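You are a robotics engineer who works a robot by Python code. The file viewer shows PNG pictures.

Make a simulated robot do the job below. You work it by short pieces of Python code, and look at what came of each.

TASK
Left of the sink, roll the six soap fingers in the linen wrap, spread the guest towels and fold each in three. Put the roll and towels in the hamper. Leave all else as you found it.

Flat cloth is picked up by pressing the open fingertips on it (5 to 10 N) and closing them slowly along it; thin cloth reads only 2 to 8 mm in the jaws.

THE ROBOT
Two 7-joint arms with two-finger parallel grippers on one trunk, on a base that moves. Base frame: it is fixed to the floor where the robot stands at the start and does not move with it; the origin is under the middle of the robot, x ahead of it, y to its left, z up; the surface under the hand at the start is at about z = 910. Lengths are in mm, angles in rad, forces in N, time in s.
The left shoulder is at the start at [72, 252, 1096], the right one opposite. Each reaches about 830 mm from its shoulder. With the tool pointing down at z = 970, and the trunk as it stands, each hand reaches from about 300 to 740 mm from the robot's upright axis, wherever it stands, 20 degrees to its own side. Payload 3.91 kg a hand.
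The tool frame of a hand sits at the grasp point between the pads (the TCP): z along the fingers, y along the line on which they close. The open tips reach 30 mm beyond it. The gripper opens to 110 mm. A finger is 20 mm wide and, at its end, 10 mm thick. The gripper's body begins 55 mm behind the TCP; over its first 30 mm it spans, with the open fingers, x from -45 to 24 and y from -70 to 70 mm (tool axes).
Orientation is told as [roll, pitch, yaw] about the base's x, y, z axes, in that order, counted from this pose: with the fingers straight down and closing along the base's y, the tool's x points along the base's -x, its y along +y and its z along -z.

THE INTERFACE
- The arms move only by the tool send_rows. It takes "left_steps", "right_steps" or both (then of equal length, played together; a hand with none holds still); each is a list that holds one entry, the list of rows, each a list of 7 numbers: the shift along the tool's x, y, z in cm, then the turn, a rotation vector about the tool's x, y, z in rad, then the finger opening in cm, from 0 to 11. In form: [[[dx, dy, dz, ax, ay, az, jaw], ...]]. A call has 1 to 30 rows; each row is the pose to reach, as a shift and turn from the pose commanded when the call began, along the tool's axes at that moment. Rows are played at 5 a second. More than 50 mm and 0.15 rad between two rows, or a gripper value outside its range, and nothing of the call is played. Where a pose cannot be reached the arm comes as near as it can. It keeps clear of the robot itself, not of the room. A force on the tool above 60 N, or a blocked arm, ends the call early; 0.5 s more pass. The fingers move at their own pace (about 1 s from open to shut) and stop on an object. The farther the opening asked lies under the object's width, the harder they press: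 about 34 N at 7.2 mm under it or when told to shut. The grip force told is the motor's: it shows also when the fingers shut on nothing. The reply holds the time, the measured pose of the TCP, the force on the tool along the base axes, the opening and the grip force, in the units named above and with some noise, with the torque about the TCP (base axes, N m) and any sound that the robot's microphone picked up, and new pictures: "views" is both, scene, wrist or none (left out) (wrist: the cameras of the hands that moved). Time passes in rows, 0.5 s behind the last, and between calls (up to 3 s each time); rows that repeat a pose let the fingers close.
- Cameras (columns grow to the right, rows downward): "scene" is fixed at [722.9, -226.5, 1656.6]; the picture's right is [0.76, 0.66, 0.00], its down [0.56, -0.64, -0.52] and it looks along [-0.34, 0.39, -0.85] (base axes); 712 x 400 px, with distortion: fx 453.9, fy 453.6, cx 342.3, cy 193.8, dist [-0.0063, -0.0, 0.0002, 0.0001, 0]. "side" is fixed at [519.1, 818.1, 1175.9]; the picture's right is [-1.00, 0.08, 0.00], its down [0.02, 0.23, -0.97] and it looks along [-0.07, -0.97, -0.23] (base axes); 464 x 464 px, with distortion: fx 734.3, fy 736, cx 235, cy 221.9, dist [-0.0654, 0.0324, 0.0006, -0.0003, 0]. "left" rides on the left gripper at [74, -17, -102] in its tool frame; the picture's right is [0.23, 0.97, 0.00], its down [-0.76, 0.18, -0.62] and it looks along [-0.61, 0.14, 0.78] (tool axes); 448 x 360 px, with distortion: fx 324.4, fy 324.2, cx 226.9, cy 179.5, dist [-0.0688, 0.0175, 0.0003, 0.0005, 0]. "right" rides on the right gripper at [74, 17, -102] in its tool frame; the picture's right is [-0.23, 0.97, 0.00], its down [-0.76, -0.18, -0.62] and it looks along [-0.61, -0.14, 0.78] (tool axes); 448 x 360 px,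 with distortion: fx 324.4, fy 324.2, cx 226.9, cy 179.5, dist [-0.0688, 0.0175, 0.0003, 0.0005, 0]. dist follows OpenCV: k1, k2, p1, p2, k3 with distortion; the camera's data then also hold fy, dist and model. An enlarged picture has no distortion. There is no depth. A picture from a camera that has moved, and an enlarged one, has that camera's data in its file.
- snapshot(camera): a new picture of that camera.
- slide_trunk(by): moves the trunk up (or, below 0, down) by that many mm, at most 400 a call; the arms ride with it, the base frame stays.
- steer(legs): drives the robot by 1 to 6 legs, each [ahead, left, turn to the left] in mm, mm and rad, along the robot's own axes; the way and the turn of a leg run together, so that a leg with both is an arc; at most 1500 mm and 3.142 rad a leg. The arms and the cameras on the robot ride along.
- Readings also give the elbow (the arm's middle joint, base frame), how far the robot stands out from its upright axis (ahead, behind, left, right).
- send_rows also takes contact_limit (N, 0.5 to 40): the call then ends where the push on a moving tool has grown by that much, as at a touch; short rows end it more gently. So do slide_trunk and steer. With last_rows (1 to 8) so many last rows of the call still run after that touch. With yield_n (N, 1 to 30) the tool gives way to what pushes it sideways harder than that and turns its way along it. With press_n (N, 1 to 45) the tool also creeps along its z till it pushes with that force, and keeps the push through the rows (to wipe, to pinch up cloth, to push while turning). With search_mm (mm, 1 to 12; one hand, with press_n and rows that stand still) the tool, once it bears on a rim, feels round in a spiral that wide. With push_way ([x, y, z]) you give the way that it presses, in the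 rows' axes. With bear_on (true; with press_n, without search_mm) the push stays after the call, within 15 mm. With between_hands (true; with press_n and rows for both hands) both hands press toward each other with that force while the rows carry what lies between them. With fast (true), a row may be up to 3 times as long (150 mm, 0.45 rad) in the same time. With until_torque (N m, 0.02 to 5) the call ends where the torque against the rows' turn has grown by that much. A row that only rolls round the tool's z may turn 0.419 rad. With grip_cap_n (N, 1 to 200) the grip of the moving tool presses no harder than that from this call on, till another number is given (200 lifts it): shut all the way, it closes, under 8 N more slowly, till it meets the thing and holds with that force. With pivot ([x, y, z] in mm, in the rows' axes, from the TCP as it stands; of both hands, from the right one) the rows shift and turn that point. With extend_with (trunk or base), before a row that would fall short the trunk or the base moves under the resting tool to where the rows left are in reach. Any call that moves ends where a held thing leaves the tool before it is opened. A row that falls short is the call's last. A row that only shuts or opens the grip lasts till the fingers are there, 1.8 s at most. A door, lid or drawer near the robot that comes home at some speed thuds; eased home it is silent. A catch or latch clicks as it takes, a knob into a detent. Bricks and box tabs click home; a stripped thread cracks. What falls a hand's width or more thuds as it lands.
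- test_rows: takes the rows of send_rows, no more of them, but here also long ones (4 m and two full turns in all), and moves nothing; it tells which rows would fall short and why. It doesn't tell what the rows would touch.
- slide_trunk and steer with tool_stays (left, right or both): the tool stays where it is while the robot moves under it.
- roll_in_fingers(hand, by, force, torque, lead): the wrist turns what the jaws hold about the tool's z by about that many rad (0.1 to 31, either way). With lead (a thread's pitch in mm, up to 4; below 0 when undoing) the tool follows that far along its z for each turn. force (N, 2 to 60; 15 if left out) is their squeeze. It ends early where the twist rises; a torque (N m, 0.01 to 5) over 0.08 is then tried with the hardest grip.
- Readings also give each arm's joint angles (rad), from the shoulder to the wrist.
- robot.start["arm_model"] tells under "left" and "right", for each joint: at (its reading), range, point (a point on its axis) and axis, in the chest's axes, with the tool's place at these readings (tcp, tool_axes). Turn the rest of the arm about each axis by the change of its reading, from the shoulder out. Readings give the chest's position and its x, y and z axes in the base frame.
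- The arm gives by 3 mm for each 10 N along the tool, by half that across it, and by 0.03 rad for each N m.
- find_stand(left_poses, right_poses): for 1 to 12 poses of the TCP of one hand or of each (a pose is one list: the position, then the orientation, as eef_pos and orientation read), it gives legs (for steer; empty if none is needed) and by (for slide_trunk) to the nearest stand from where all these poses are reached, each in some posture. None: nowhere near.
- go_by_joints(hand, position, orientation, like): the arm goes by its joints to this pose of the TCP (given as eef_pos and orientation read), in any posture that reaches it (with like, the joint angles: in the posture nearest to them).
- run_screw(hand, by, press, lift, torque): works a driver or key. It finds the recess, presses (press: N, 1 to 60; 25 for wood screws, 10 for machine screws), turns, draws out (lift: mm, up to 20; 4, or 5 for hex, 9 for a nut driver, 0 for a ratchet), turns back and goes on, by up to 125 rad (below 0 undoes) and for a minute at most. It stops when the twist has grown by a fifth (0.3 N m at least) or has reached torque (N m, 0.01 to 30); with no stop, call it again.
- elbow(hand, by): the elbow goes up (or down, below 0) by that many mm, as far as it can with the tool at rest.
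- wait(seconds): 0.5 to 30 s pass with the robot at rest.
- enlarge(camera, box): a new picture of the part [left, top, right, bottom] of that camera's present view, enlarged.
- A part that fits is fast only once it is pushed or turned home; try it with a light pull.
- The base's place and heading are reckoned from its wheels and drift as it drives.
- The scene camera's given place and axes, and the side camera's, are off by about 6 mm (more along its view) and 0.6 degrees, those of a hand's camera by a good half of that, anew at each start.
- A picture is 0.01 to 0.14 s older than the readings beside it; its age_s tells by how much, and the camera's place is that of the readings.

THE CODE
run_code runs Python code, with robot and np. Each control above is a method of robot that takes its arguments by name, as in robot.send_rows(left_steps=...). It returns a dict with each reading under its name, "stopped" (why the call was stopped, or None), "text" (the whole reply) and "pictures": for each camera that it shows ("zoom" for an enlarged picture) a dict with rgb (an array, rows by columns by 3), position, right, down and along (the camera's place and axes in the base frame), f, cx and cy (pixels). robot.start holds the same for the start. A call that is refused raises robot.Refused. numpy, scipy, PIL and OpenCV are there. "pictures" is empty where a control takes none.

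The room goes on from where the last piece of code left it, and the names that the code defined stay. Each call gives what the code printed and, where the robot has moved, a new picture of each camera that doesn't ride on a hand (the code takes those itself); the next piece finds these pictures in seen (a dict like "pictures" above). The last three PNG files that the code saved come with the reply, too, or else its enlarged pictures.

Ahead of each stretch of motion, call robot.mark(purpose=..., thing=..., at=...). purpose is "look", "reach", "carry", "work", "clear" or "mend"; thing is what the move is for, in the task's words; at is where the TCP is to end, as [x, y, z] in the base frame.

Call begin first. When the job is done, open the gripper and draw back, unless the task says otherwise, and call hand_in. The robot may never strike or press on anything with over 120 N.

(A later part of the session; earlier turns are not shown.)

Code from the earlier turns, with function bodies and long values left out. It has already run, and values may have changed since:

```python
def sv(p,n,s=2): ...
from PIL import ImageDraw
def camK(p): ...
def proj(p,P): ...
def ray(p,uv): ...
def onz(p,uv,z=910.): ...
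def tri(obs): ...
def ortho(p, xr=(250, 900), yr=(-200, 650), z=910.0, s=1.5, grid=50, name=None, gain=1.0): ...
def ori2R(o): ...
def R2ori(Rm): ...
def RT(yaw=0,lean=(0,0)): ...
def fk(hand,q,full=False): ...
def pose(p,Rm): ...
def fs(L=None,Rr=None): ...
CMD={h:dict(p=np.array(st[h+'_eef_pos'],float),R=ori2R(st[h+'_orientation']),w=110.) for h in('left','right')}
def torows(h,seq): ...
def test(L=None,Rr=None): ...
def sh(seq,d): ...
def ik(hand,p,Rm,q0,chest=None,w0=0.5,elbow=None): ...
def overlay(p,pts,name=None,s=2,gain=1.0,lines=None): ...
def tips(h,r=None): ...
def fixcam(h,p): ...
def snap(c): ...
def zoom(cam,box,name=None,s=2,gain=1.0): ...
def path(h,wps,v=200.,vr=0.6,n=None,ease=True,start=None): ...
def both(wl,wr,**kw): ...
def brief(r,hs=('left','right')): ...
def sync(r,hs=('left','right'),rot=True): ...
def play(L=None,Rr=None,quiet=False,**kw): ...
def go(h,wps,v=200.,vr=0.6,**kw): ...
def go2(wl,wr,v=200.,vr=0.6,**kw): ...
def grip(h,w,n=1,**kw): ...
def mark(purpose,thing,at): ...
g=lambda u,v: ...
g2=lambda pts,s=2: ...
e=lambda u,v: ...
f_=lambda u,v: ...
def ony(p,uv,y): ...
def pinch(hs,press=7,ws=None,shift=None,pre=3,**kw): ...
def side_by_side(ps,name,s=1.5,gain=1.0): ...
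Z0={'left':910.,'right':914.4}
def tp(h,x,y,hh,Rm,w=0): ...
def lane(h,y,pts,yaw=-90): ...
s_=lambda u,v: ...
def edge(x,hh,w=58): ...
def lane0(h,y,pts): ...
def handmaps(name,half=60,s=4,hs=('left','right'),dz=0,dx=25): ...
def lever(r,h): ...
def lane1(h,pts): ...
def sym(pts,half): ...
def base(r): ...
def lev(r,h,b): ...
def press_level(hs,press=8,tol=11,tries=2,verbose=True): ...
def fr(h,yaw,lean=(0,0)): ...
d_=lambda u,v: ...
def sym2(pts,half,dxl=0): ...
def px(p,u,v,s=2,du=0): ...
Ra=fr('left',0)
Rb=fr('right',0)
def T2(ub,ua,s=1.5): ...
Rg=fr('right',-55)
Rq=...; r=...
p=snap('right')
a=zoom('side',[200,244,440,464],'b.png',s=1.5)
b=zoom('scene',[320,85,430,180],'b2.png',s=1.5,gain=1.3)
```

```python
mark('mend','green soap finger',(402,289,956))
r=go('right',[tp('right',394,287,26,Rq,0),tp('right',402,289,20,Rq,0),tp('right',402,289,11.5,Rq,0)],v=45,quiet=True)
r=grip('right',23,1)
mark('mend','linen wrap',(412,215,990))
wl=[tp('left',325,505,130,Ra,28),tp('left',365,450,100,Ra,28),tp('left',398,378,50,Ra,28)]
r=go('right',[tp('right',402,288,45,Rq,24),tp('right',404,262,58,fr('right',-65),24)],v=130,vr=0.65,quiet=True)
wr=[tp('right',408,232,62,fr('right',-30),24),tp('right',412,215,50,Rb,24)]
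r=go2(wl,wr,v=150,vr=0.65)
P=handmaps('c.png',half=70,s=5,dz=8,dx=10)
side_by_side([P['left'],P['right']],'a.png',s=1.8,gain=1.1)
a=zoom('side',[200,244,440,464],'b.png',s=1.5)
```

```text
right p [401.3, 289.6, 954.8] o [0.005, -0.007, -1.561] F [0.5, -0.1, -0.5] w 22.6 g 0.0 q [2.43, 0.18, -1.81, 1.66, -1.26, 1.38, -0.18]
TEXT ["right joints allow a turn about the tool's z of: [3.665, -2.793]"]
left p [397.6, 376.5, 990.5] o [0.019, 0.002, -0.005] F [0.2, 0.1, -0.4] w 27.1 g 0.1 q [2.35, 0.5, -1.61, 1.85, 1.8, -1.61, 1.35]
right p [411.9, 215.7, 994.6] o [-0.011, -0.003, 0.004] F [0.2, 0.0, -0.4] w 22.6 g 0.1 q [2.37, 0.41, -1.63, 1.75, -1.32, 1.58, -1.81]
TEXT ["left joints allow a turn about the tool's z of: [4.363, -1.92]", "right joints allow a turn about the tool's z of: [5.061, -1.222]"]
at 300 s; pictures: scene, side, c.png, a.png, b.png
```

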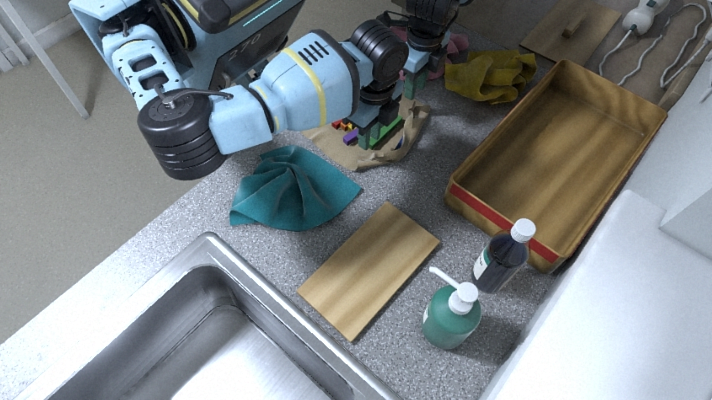

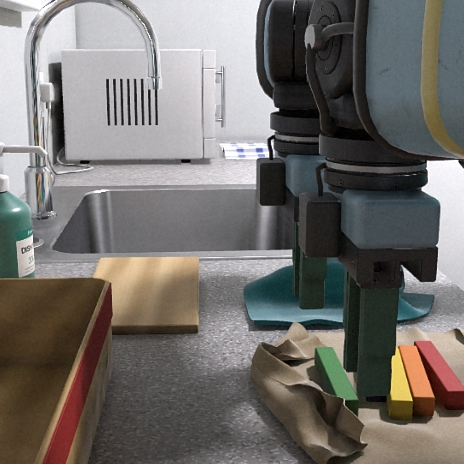

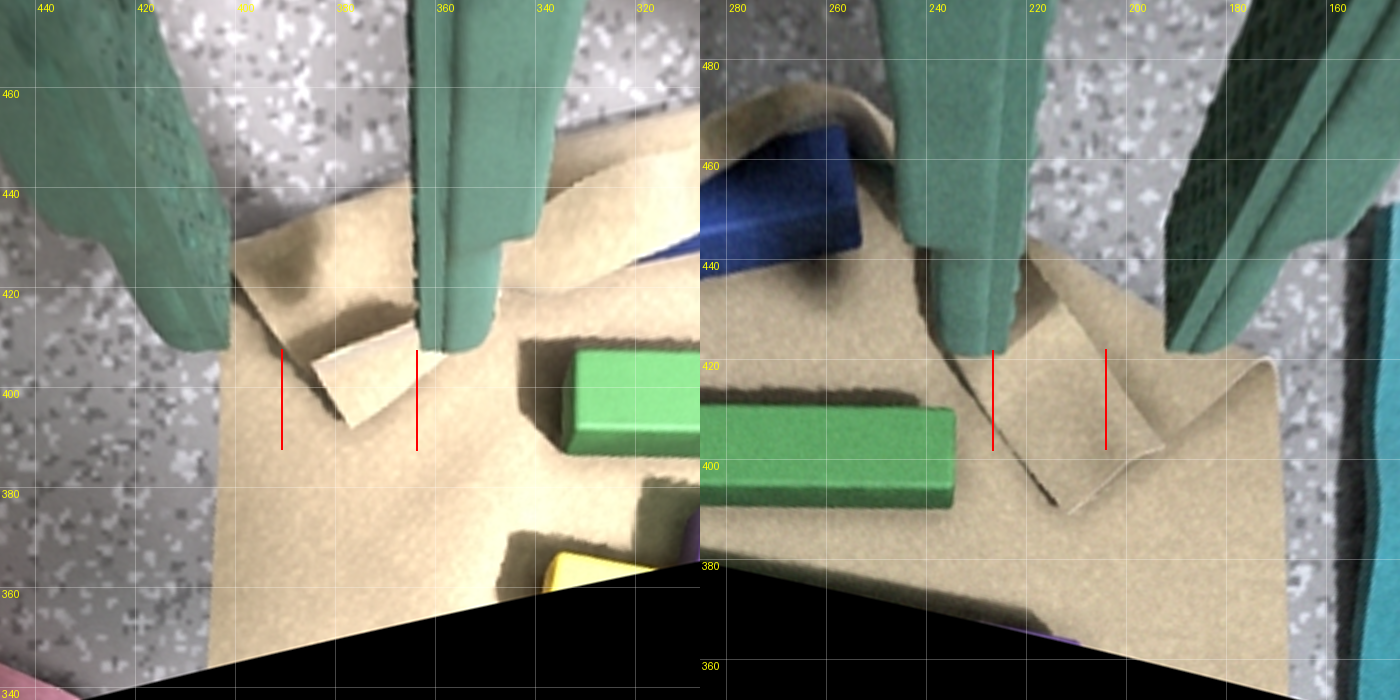

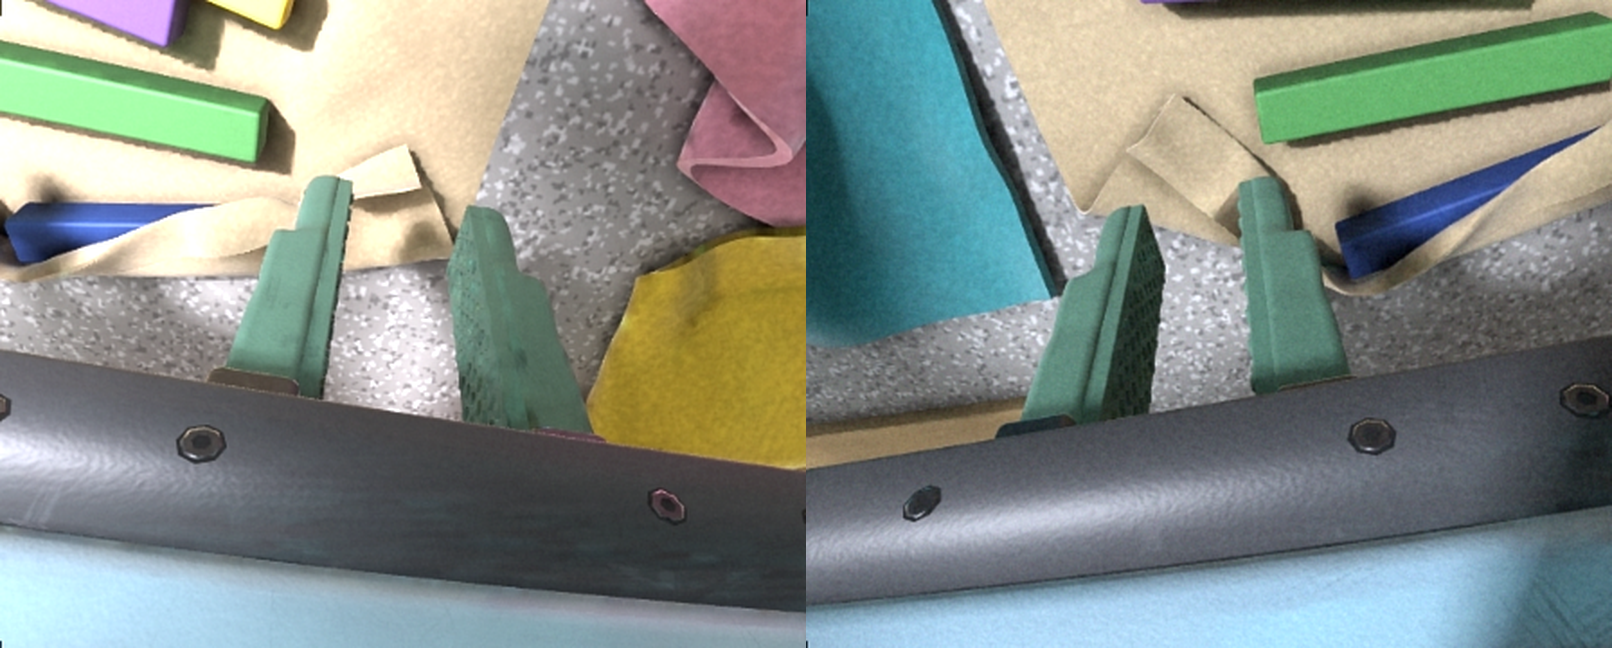

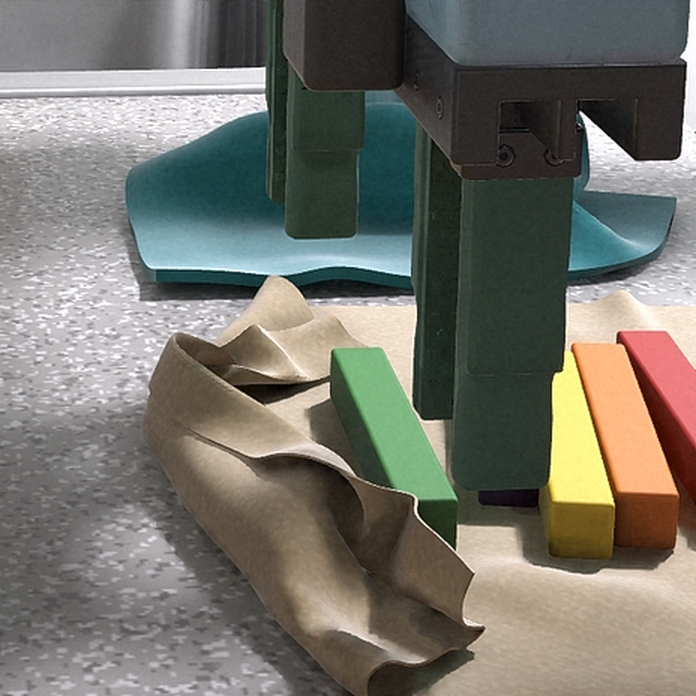

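```python
mark('mend','linen wrap',(415,297,944))
r=go2([tp('left',406,373,22,Ra,28),tp('left',406,373,2.5,Ra,28)],[tp('right',424,222,22,Rb,27),tp('right',424,222,1.5,Rb,27)],v=70,quiet=True)
print(r['stopped'])
if not r['stopped']:
    L=[(CMD['left']['p'],Ra,w) for w in (18,9,0,0)]; Rr=[(CMD['right']['p'],Rb,w) for w in (18,9,0,0)]
    r=play(L,Rr,grip_cap_n=15)
side_by_side([snap('left'),snap('right')],'a.png',s=1.8,gain=1.1)
```

```text
None
left p [406.0, 371.7, 942.8] o [0.017, 0.002, -0.007] F [0.0, -0.3, 0.4] w 1.8 g 14.7 q [2.27, 0.48, -1.67, 1.84, 1.71, -1.53, 1.34]
right p [423.5, 222.7, 946.1] o [-0.007, 0.0, 0.003] F [0.3, 0.0, 0.0] w 1.9 g 14.4 q [2.29, 0.38, -1.7, 1.72, -1.4, 1.5, -1.82]
TEXT ["left joints allow a turn about the tool's z of: [4.363, -2.094]", "right joints allow a turn about the tool's z of: [5.236, -1.047]"]
at 309 s; pictures: scene, side, a.png
```

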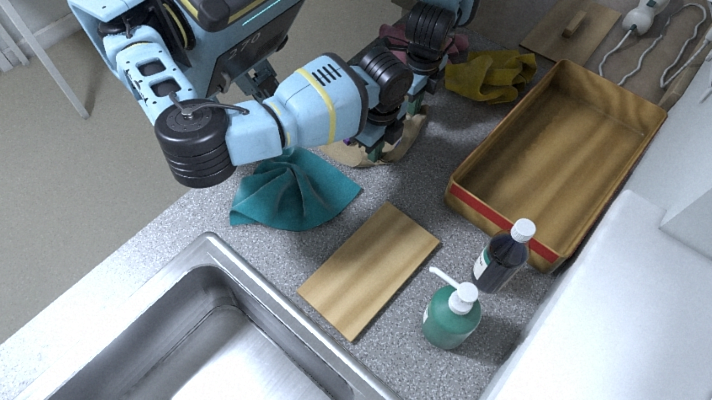

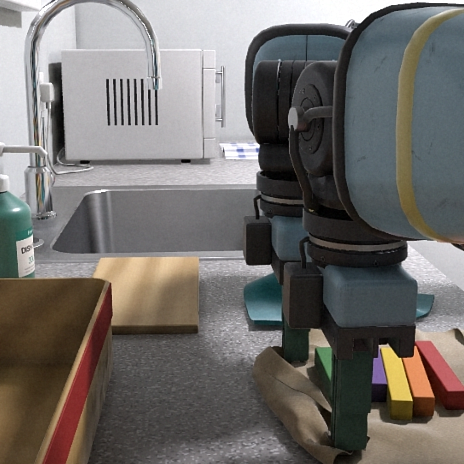

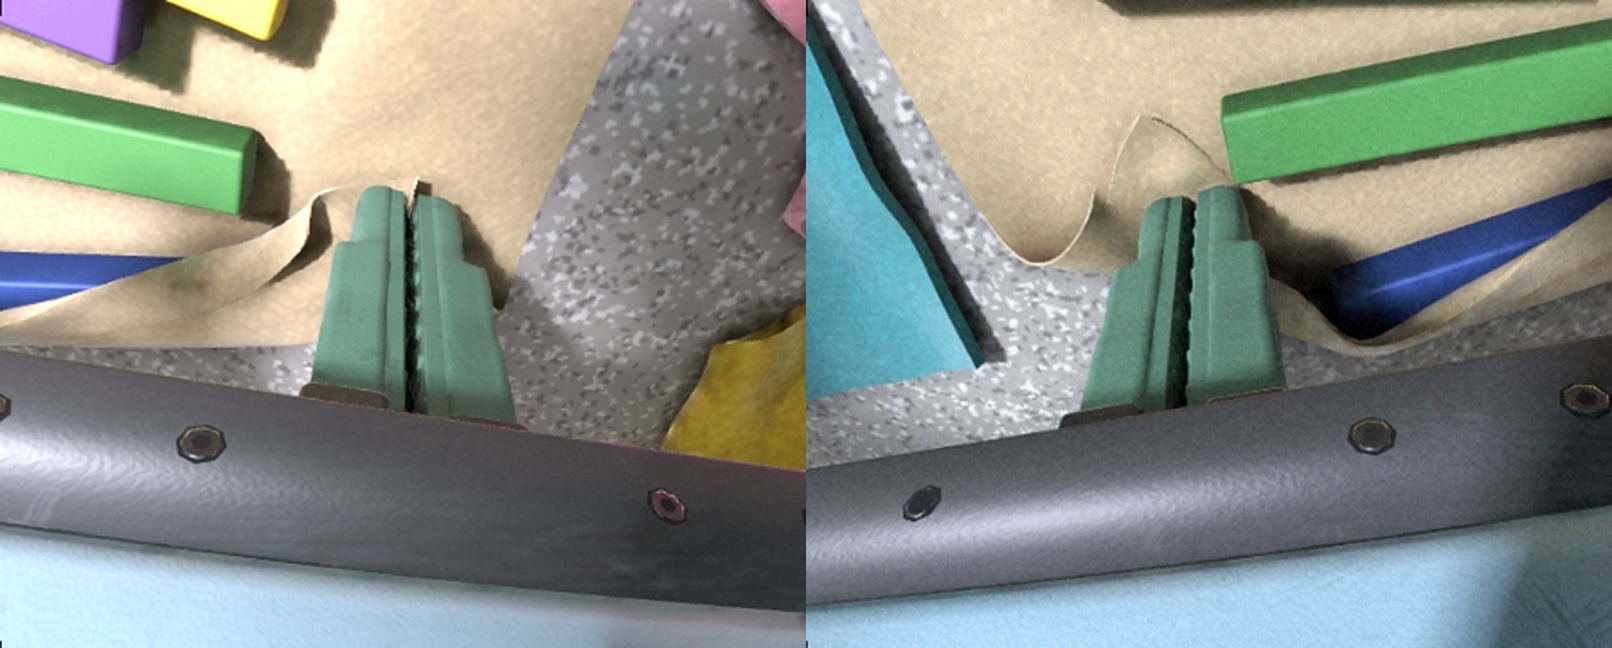

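```python
mark('mend','linen wrap',(492,292,950))
wl=[tp('left',415,375,26,Ra),tp('left',450,379,40,Ra),tp('left',480,382,24,Ra),tp('left',494,383,7,Ra)]
wr=[tp('right',430,217,24,Rb),tp('right',458,208,36,Rb),tp('right',480,204,22,Rb),tp('right',490,203,7,Rb)]
r=go2(wl,wr,v=70)
side_by_side([snap('left'),snap('right')],'a.png',s=1.8,gain=1.1)
a=zoom('side',[170,244,440,464],'b.png',s=1.5)
```

```text
left p [494.1, 381.3, 947.8] o [0.023, -0.002, -0.007] F [0.0, -0.5, -0.4] w 1.8 g 14.7 q [2.25, 0.39, -1.67, 1.47, 1.7, -1.57, 1.07]
right p [489.6, 204.0, 951.0] o [-0.009, 0.002, 0.003] F [-0.4, 0.2, -0.4] w 1.9 g 14.3 q [2.26, 0.35, -1.68, 1.46, -1.41, 1.55, -2.05]
TEXT ["left joints allow a turn about the tool's z of: [4.014, -1.92]", "right joints allow a turn about the tool's z of: [5.411, -0.873]"]
at 311 s; pictures: scene, side, a.png, b.png
```

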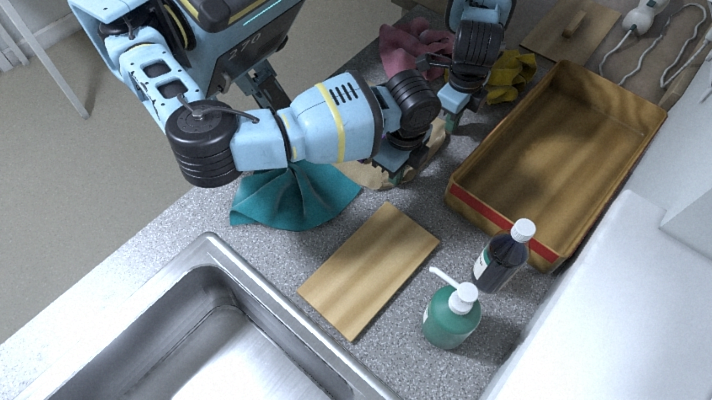

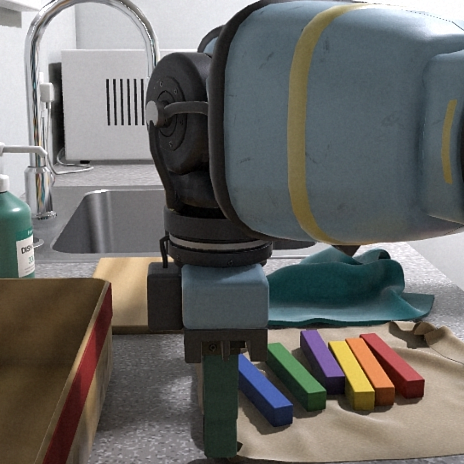

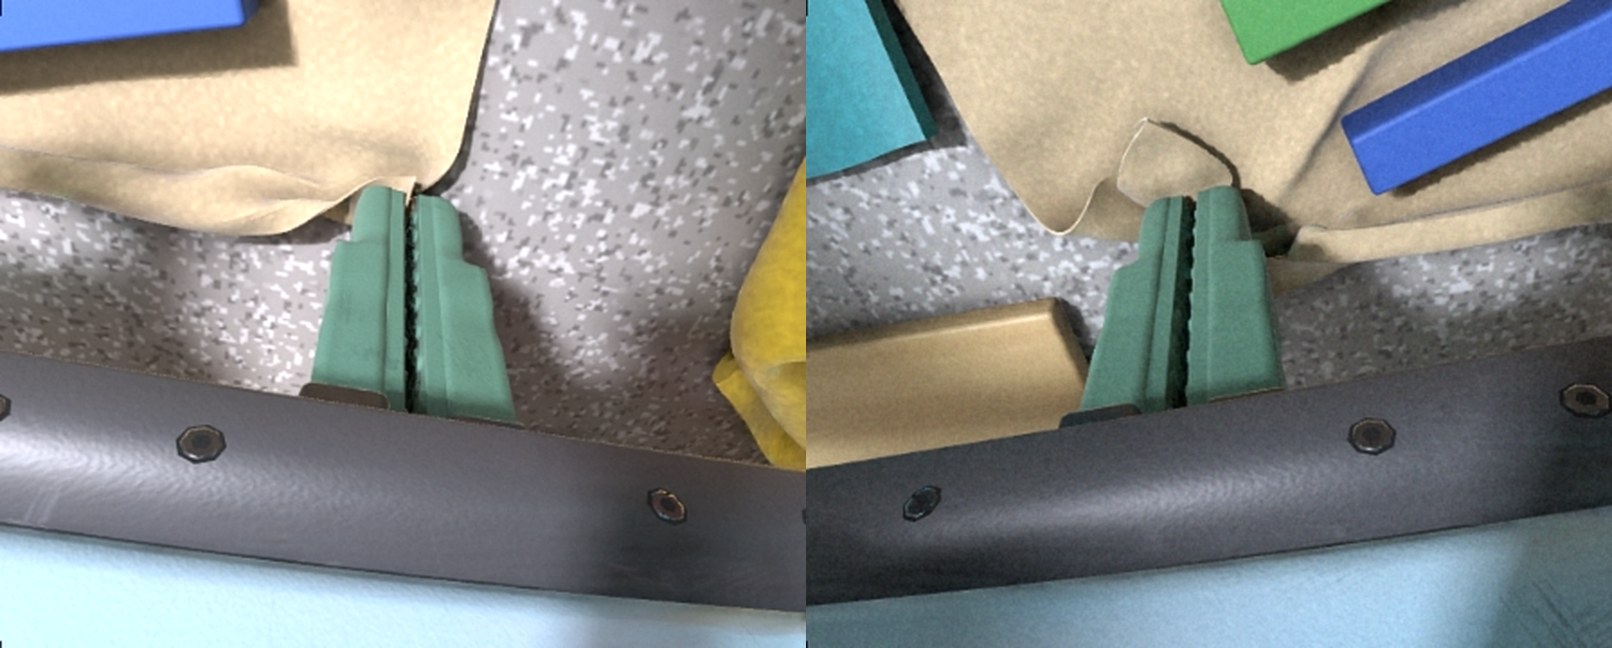

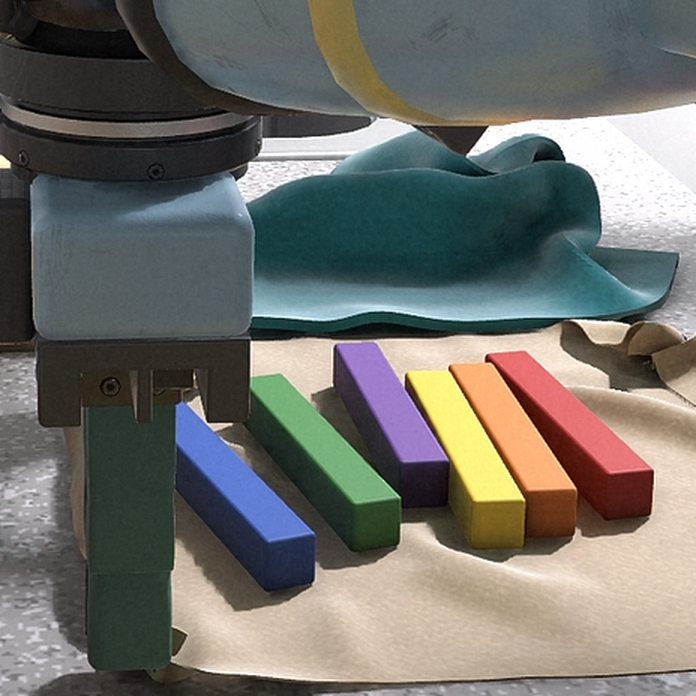

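```python
r=play([(CMD['left']['p'],Ra,22)]*2,[(CMD['right']['p'],Rb,22)]*2,quiet=True)
mark('clear','linen wrap',(440,240,1030))
wl=[tp('left',495,383,40,Ra,24),tp('left',485,440,100,Ra,26),tp('left',470,505,125,Ra,28)]
wr=[tp('right',490,203,40,Rb,30),tp('right',455,220,75,Rb,60),tp('right',410,245,85,fr('right',-5),100)]
r=go2(wl,wr,v=160)
p=snap('right'); 
o=ortho(p,xr=(290,500),yr=(170,380),z=Z0['right']+16.5,s=4,grid=10,name='c.png')
a=zoom('side',[170,244,440,464],'b.png',s=1.5)
b=zoom('scene',[300,60,470,200],'a.png',s=1.5)
```

```text
left p [470.0, 503.2, 1066.1] o [0.021, -0.002, -0.007] F [0.1, -0.2, -0.6] w 27.8 g 0.0 q [2.45, 0.68, -1.59, 1.58, 1.83, -1.78, 0.92]
right p [409.8, 245.9, 1029.8] o [-0.012, -0.002, -0.089] F [0.3, -0.2, -0.4] w 100.3 g 0.1 q [2.42, 0.31, -1.61, 1.66, -1.26, 1.62, -1.71]
TEXT ["left joints allow a turn about the tool's z of: [3.84, -2.094]", "right joints allow a turn about the tool's z of: [5.061, -1.222]"]
at 314 s; pictures: scene, side, c.png, b.png, a.png
```

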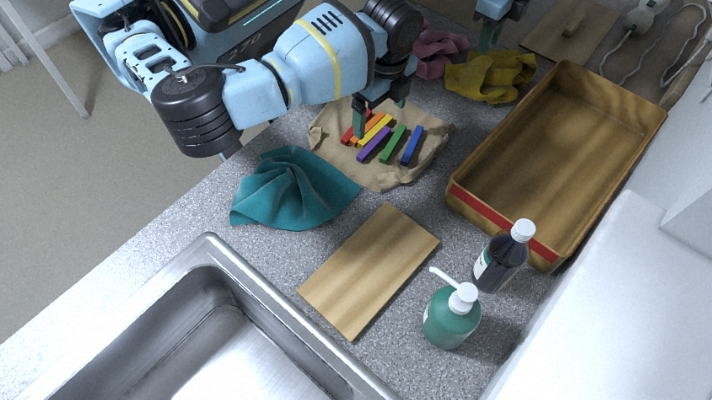

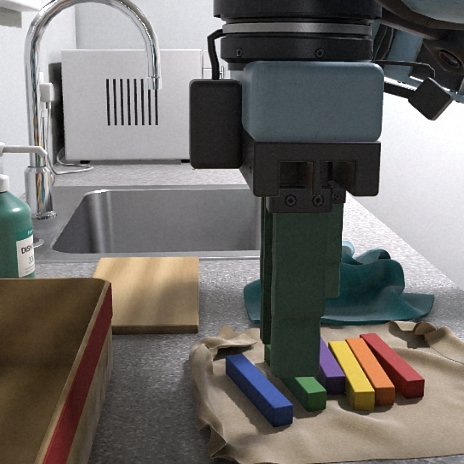

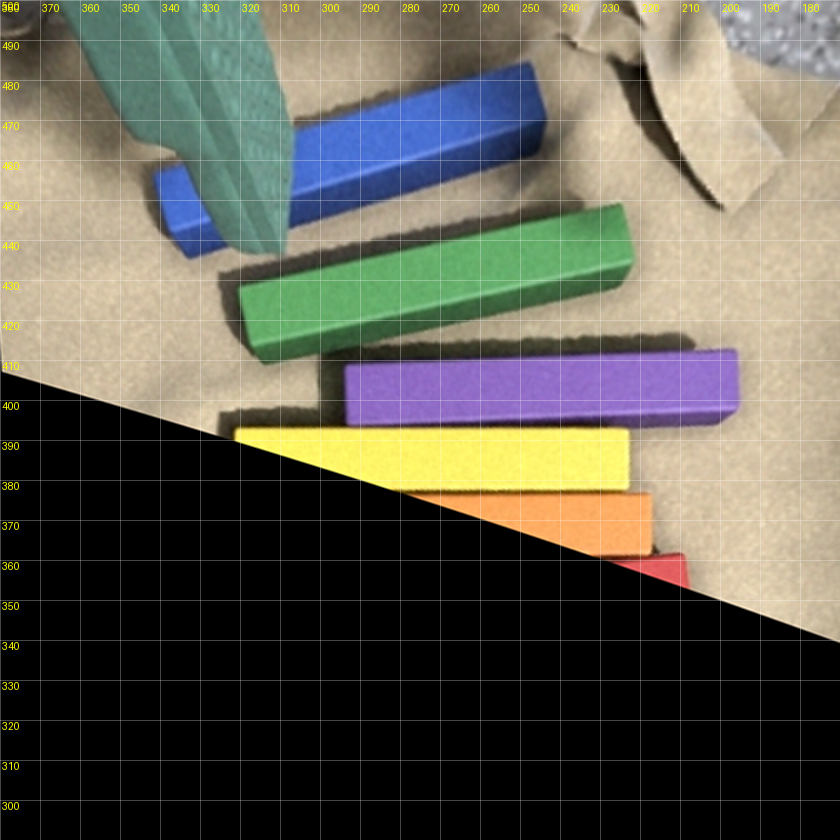

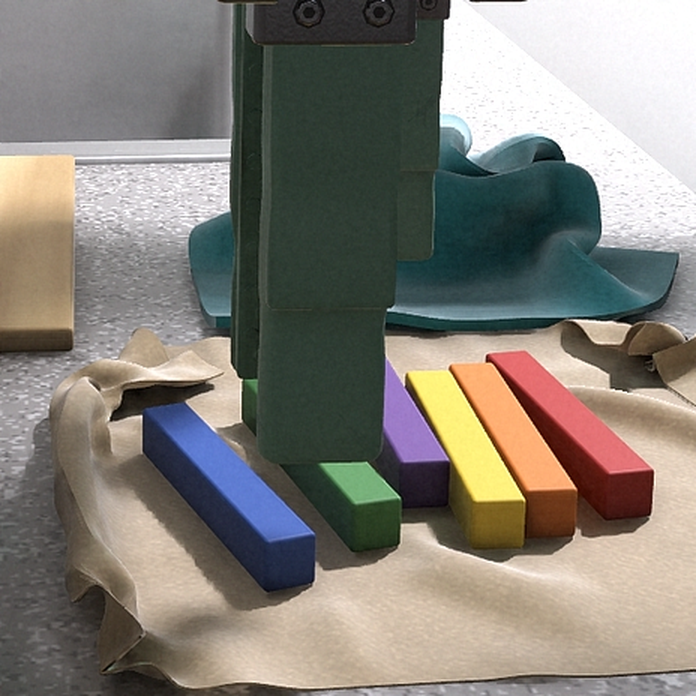

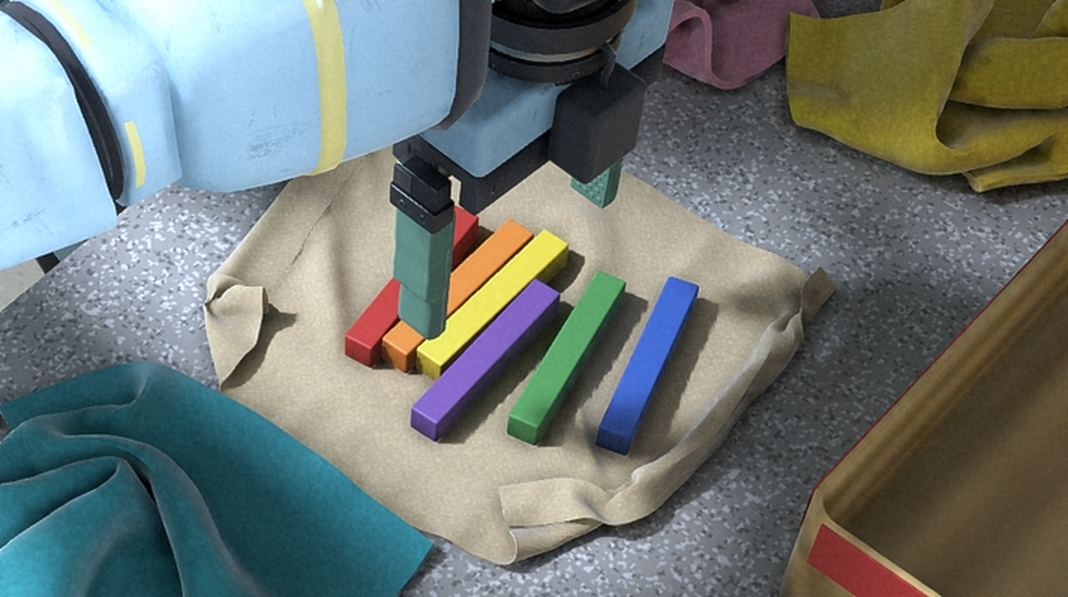

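```python
o=ortho(b,xr=(230,550),yr=(120,440),z=913,s=3,grid=20,name='c.png',gain=1.15)
```

```text
at 314 s; pictures: c.png
```

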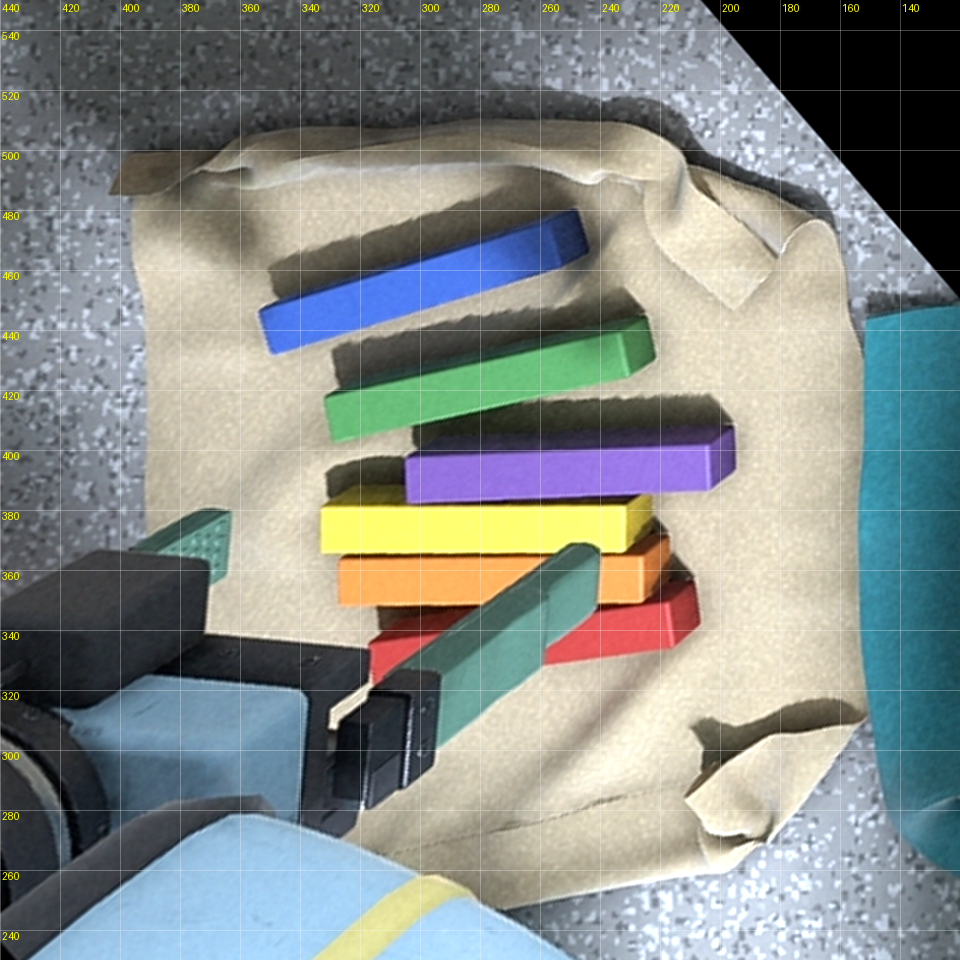

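```python
mark('mend','purple soap finger',(405,245,955))
Rp=fr('right',2)
r=go('right',[tp('right',405.5,246,45,Rp,110),tp('right',405.5,246,22,Rp,110)],v=110)
p=snap('right')
o=ortho(p,xr=(340,480),yr=(180,340),z=Z0['right']+16.5,s=6,grid=10)
dr=ImageDraw.Draw(o); T=tips('right')
for k in (0,1): dr.line([((340-T[i,1])*6,(480-T[i,0])*6) for i in (k,k+2)],fill=(255,0,0),width=2)
o.save('c.png')
a=zoom('side',[250,300,440,464],'b.png',s=1.5)
```

```text
right p [404.9, 246.7, 966.4] o [-0.009, 0.004, 0.037] F [0.2, 0.2, -0.4] w 108.3 g 0.1 q [2.33, 0.33, -1.67, 1.73, -1.36, 1.52, -1.79]
TEXT ["right joints allow a turn about the tool's z of: [5.236, -1.222]"]
at 315 s; pictures: scene, side, c.png, b.png
```

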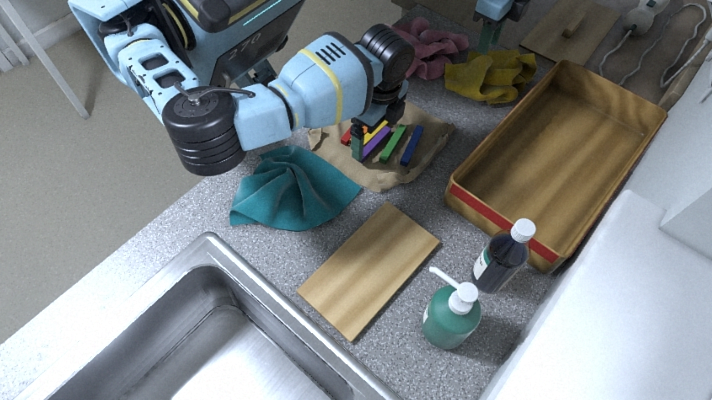

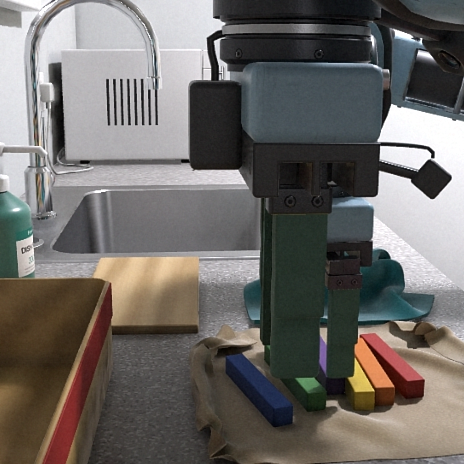

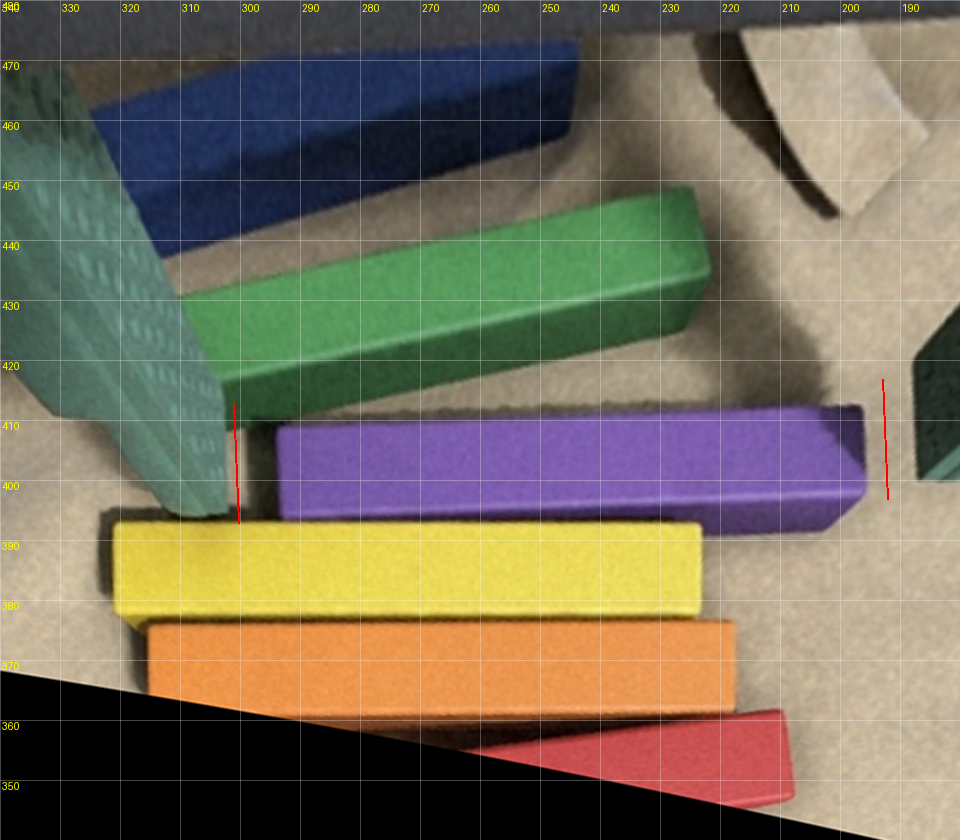

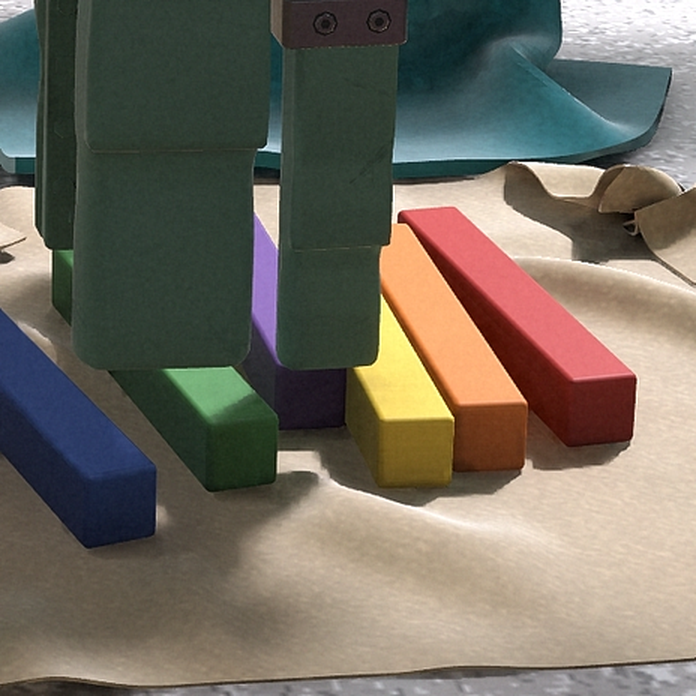

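```python
r=go('right',[tp('right',407.2,244.3,19,Rp,110),tp('right',407.2,244.3,6,Rp,110)],v=40,contact_limit=4)
if not r['stopped']:
    r=grip('right',0,1,grip_cap_n=10)
    if 94<r['right_width']<102:
        mark('mend','purple soap finger',(423,276,951))
        r=go('right',[tp('right',408,254,7.5,fr('right',3),0),tp('right',414,268,7.5,fr('right',8),0),tp('right',423,276,6.3,fr('right',13),0)],v=40,vr=0.3)
p=snap('right')
o=ortho(p,xr=(340,500),yr=(190,360),z=Z0['right']+16.5,s=5,grid=10,name='c.png')
a=zoom('side',[200,270,440,464],'b.png',s=1.5)
```

```text
right p [407.0, 245.0, 950.2] o [-0.009, 0.004, 0.035] F [0.3, 0.0, -0.2] w 108.3 g 0.1 q [2.3, 0.33, -1.68, 1.74, -1.38, 1.5, -1.79]
TEXT ["right joints allow a turn about the tool's z of: [5.236, -1.222]"]
right p [407.0, 245.0, 950.2] o [-0.009, 0.002, 0.035] F [0.3, 0.2, -0.1] w 99.5 g 7.7 q [2.3, 0.33, -1.68, 1.74, -1.38, 1.5, -1.79]
TEXT ["right joints allow a turn about the tool's z of: [5.236, -1.222]"]
right p [422.5, 276.6, 950.6] o [-0.005, 0.0, 0.227] F [-0.1, 0.0, -0.1] w 99.5 g 7.4 q [2.28, 0.23, -1.66, 1.61, -1.4, 1.52, -2.0]
TEXT ["right joints allow a turn about the tool's z of: [5.585, -0.873]"]
at 319 s; pictures: scene, side, c.png, b.png
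```

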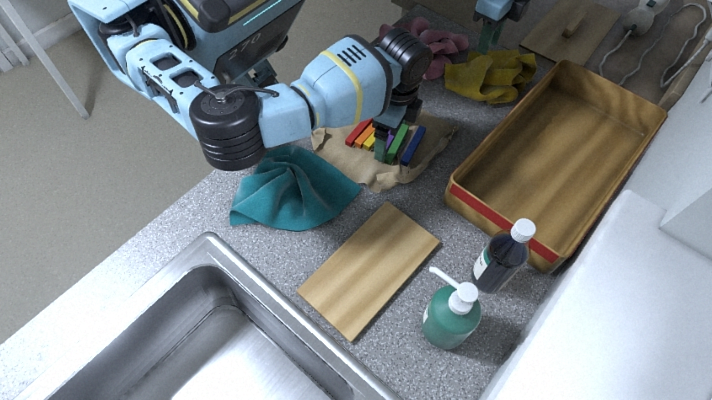

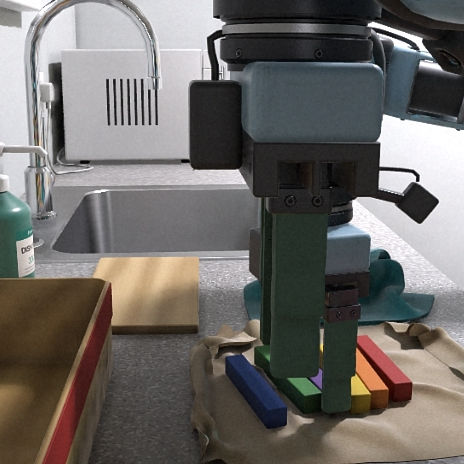

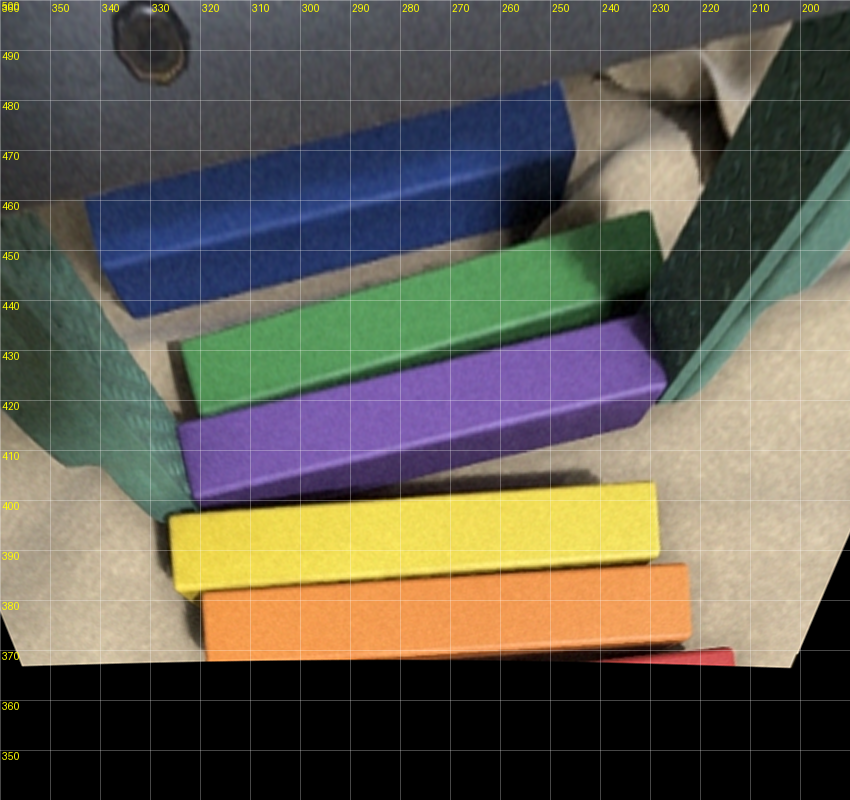

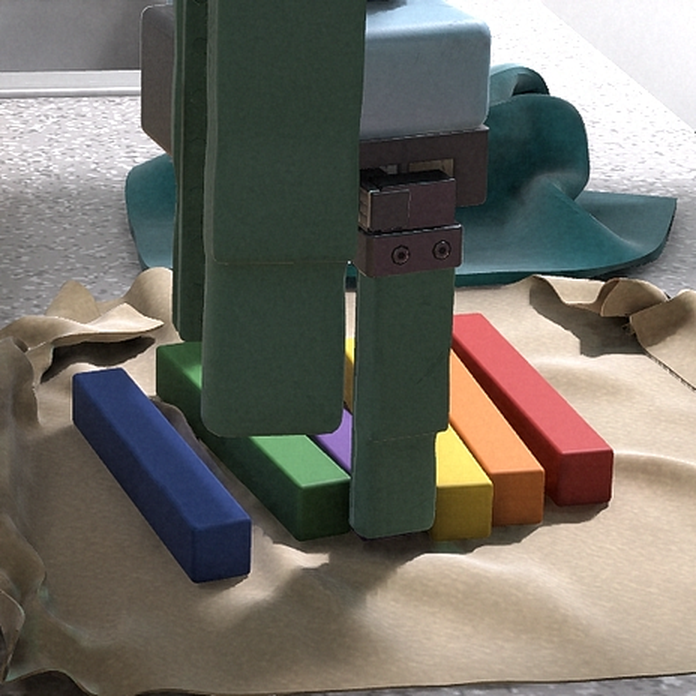

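```python
mark('mend','purple soap finger',(396,278,967))
Rp=fr('right',3.7)
r=go('right',[tp('right',423,276,24,fr('right',13),0),tp('right',412,277,30,fr('right',9),0),tp('right',397,278,28,Rp,0),tp('right',396,278,22.3,Rp,0)],v=60,vr=0.4)
p=snap('right')
o=ortho(p,xr=(340,500),yr=(190,360),z=Z0['right']+16.5,s=5,grid=10,name='c.png')
a=zoom('side',[200,270,440,464],'b.png',s=1.5)
```

```text
right p [395.0, 278.6, 966.7] o [-0.009, 0.0, 0.063] F [0.2, 0.0, -0.5] w 99.5 g 7.6 q [2.33, 0.24, -1.66, 1.7, -1.35, 1.52, -1.76]
TEXT ["right joints allow a turn about the tool's z of: [5.236, -1.222]"]
at 321 s; pictures: scene, side, c.png, b.png
```

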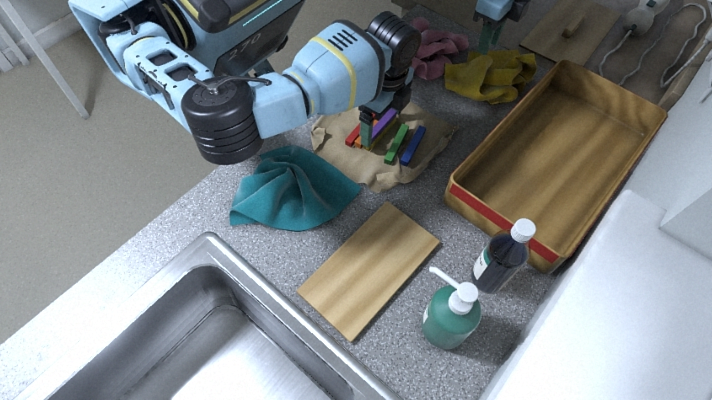

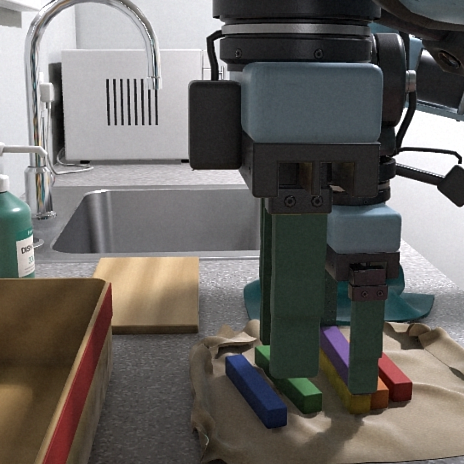

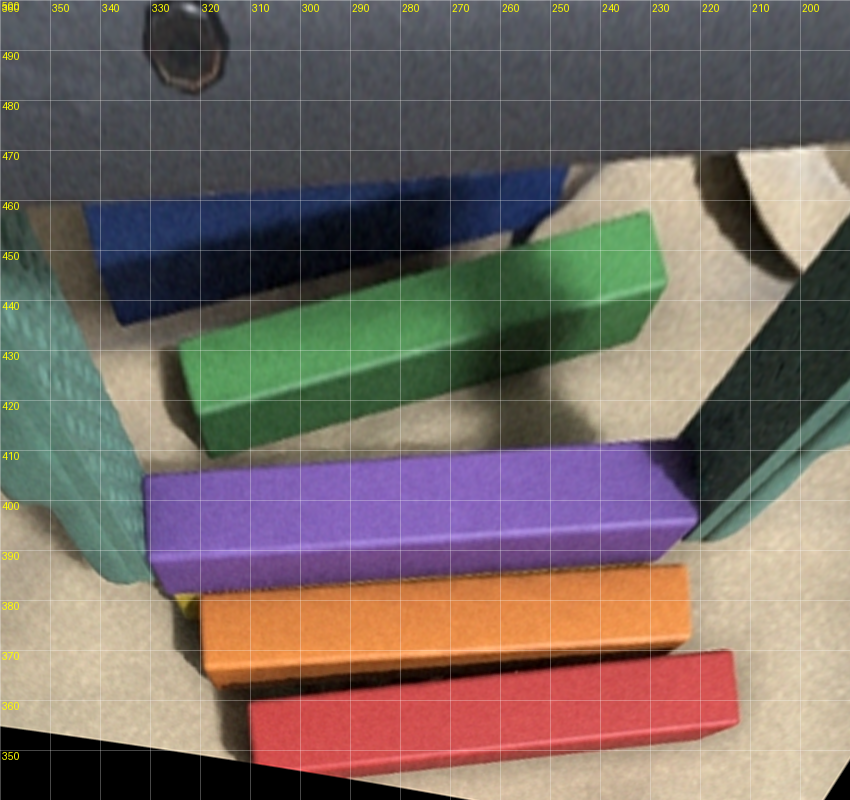

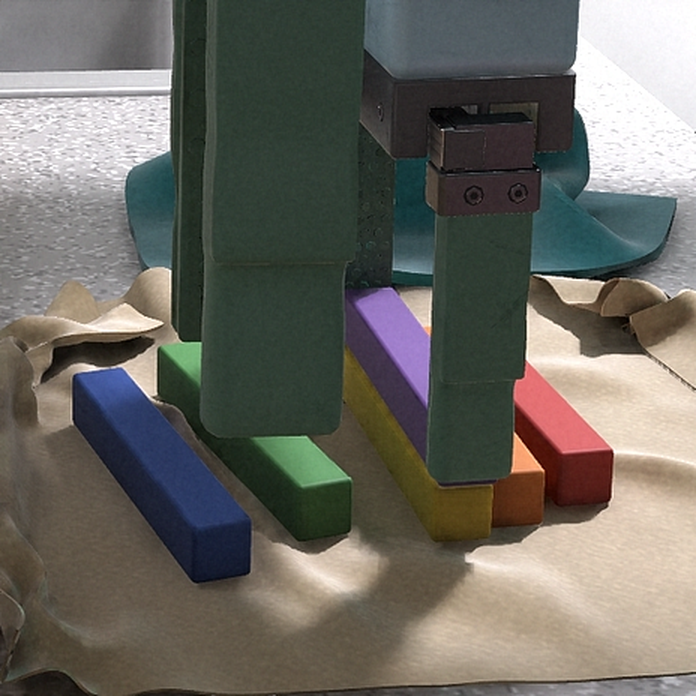

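```python
r=grip('right',110,1,quiet=True)
mark('mend','green soap finger',(437.8,275.5,950))
Rg=fr('right',15.7)
r=go('right',[tp('right',396,278,38,Rp,110),tp('right',418,277,44,fr('right',10),110),tp('right',438,275,30,Rg,110),tp('right',438.3,275,6,Rg,110)],v=80,vr=0.5,quiet=True)
print(r['stopped'],r['right_force'])
r=grip('right',0,1,grip_cap_n=10)
if 94<r['right_width']<102:
    mark('mend','green soap finger',(375,276,967))
    Rp=fr('right',3.7)
    r=go('right',[tp('right',438,275,34,Rg,0),tp('right',420,275,46,fr('right',12),0),tp('right',382,276,46,Rp,0),tp('right',374,276,38,Rp,0),tp('right',374.5,276,28,Rp,0)],v=90,vr=0.4)
p=snap('right')
o=ortho(p,xr=(330,490),yr=(190,360),z=Z0['right']+32.5,s=5,grid=10,name='c.png')
a=zoom('side',[200,270,440,464],'b.png',s=1.5)
```

```text
None [0.1, -0.1, -0.3]
right p [437.9, 275.8, 950.1] o [-0.007, 0.004, 0.272] F [0.2, -0.1, -0.1] w 99.5 g 9.8 q [2.27, 0.22, -1.66, 1.54, -1.4, 1.53, -2.1]
TEXT ["right joints allow a turn about the tool's z of: [5.585, -0.873]"]
right p [373.7, 276.8, 972.7] o [-0.005, -0.002, 0.066] F [0.2, 0.0, -0.5] w 99.4 g 8.9 q [2.33, 0.26, -1.64, 1.78, -1.35, 1.52, -1.7]
TEXT ["right joints allow a turn about the tool's z of: [5.061, -1.222]"]
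at 326 s; pictures: scene, side, c.png, b.png
```

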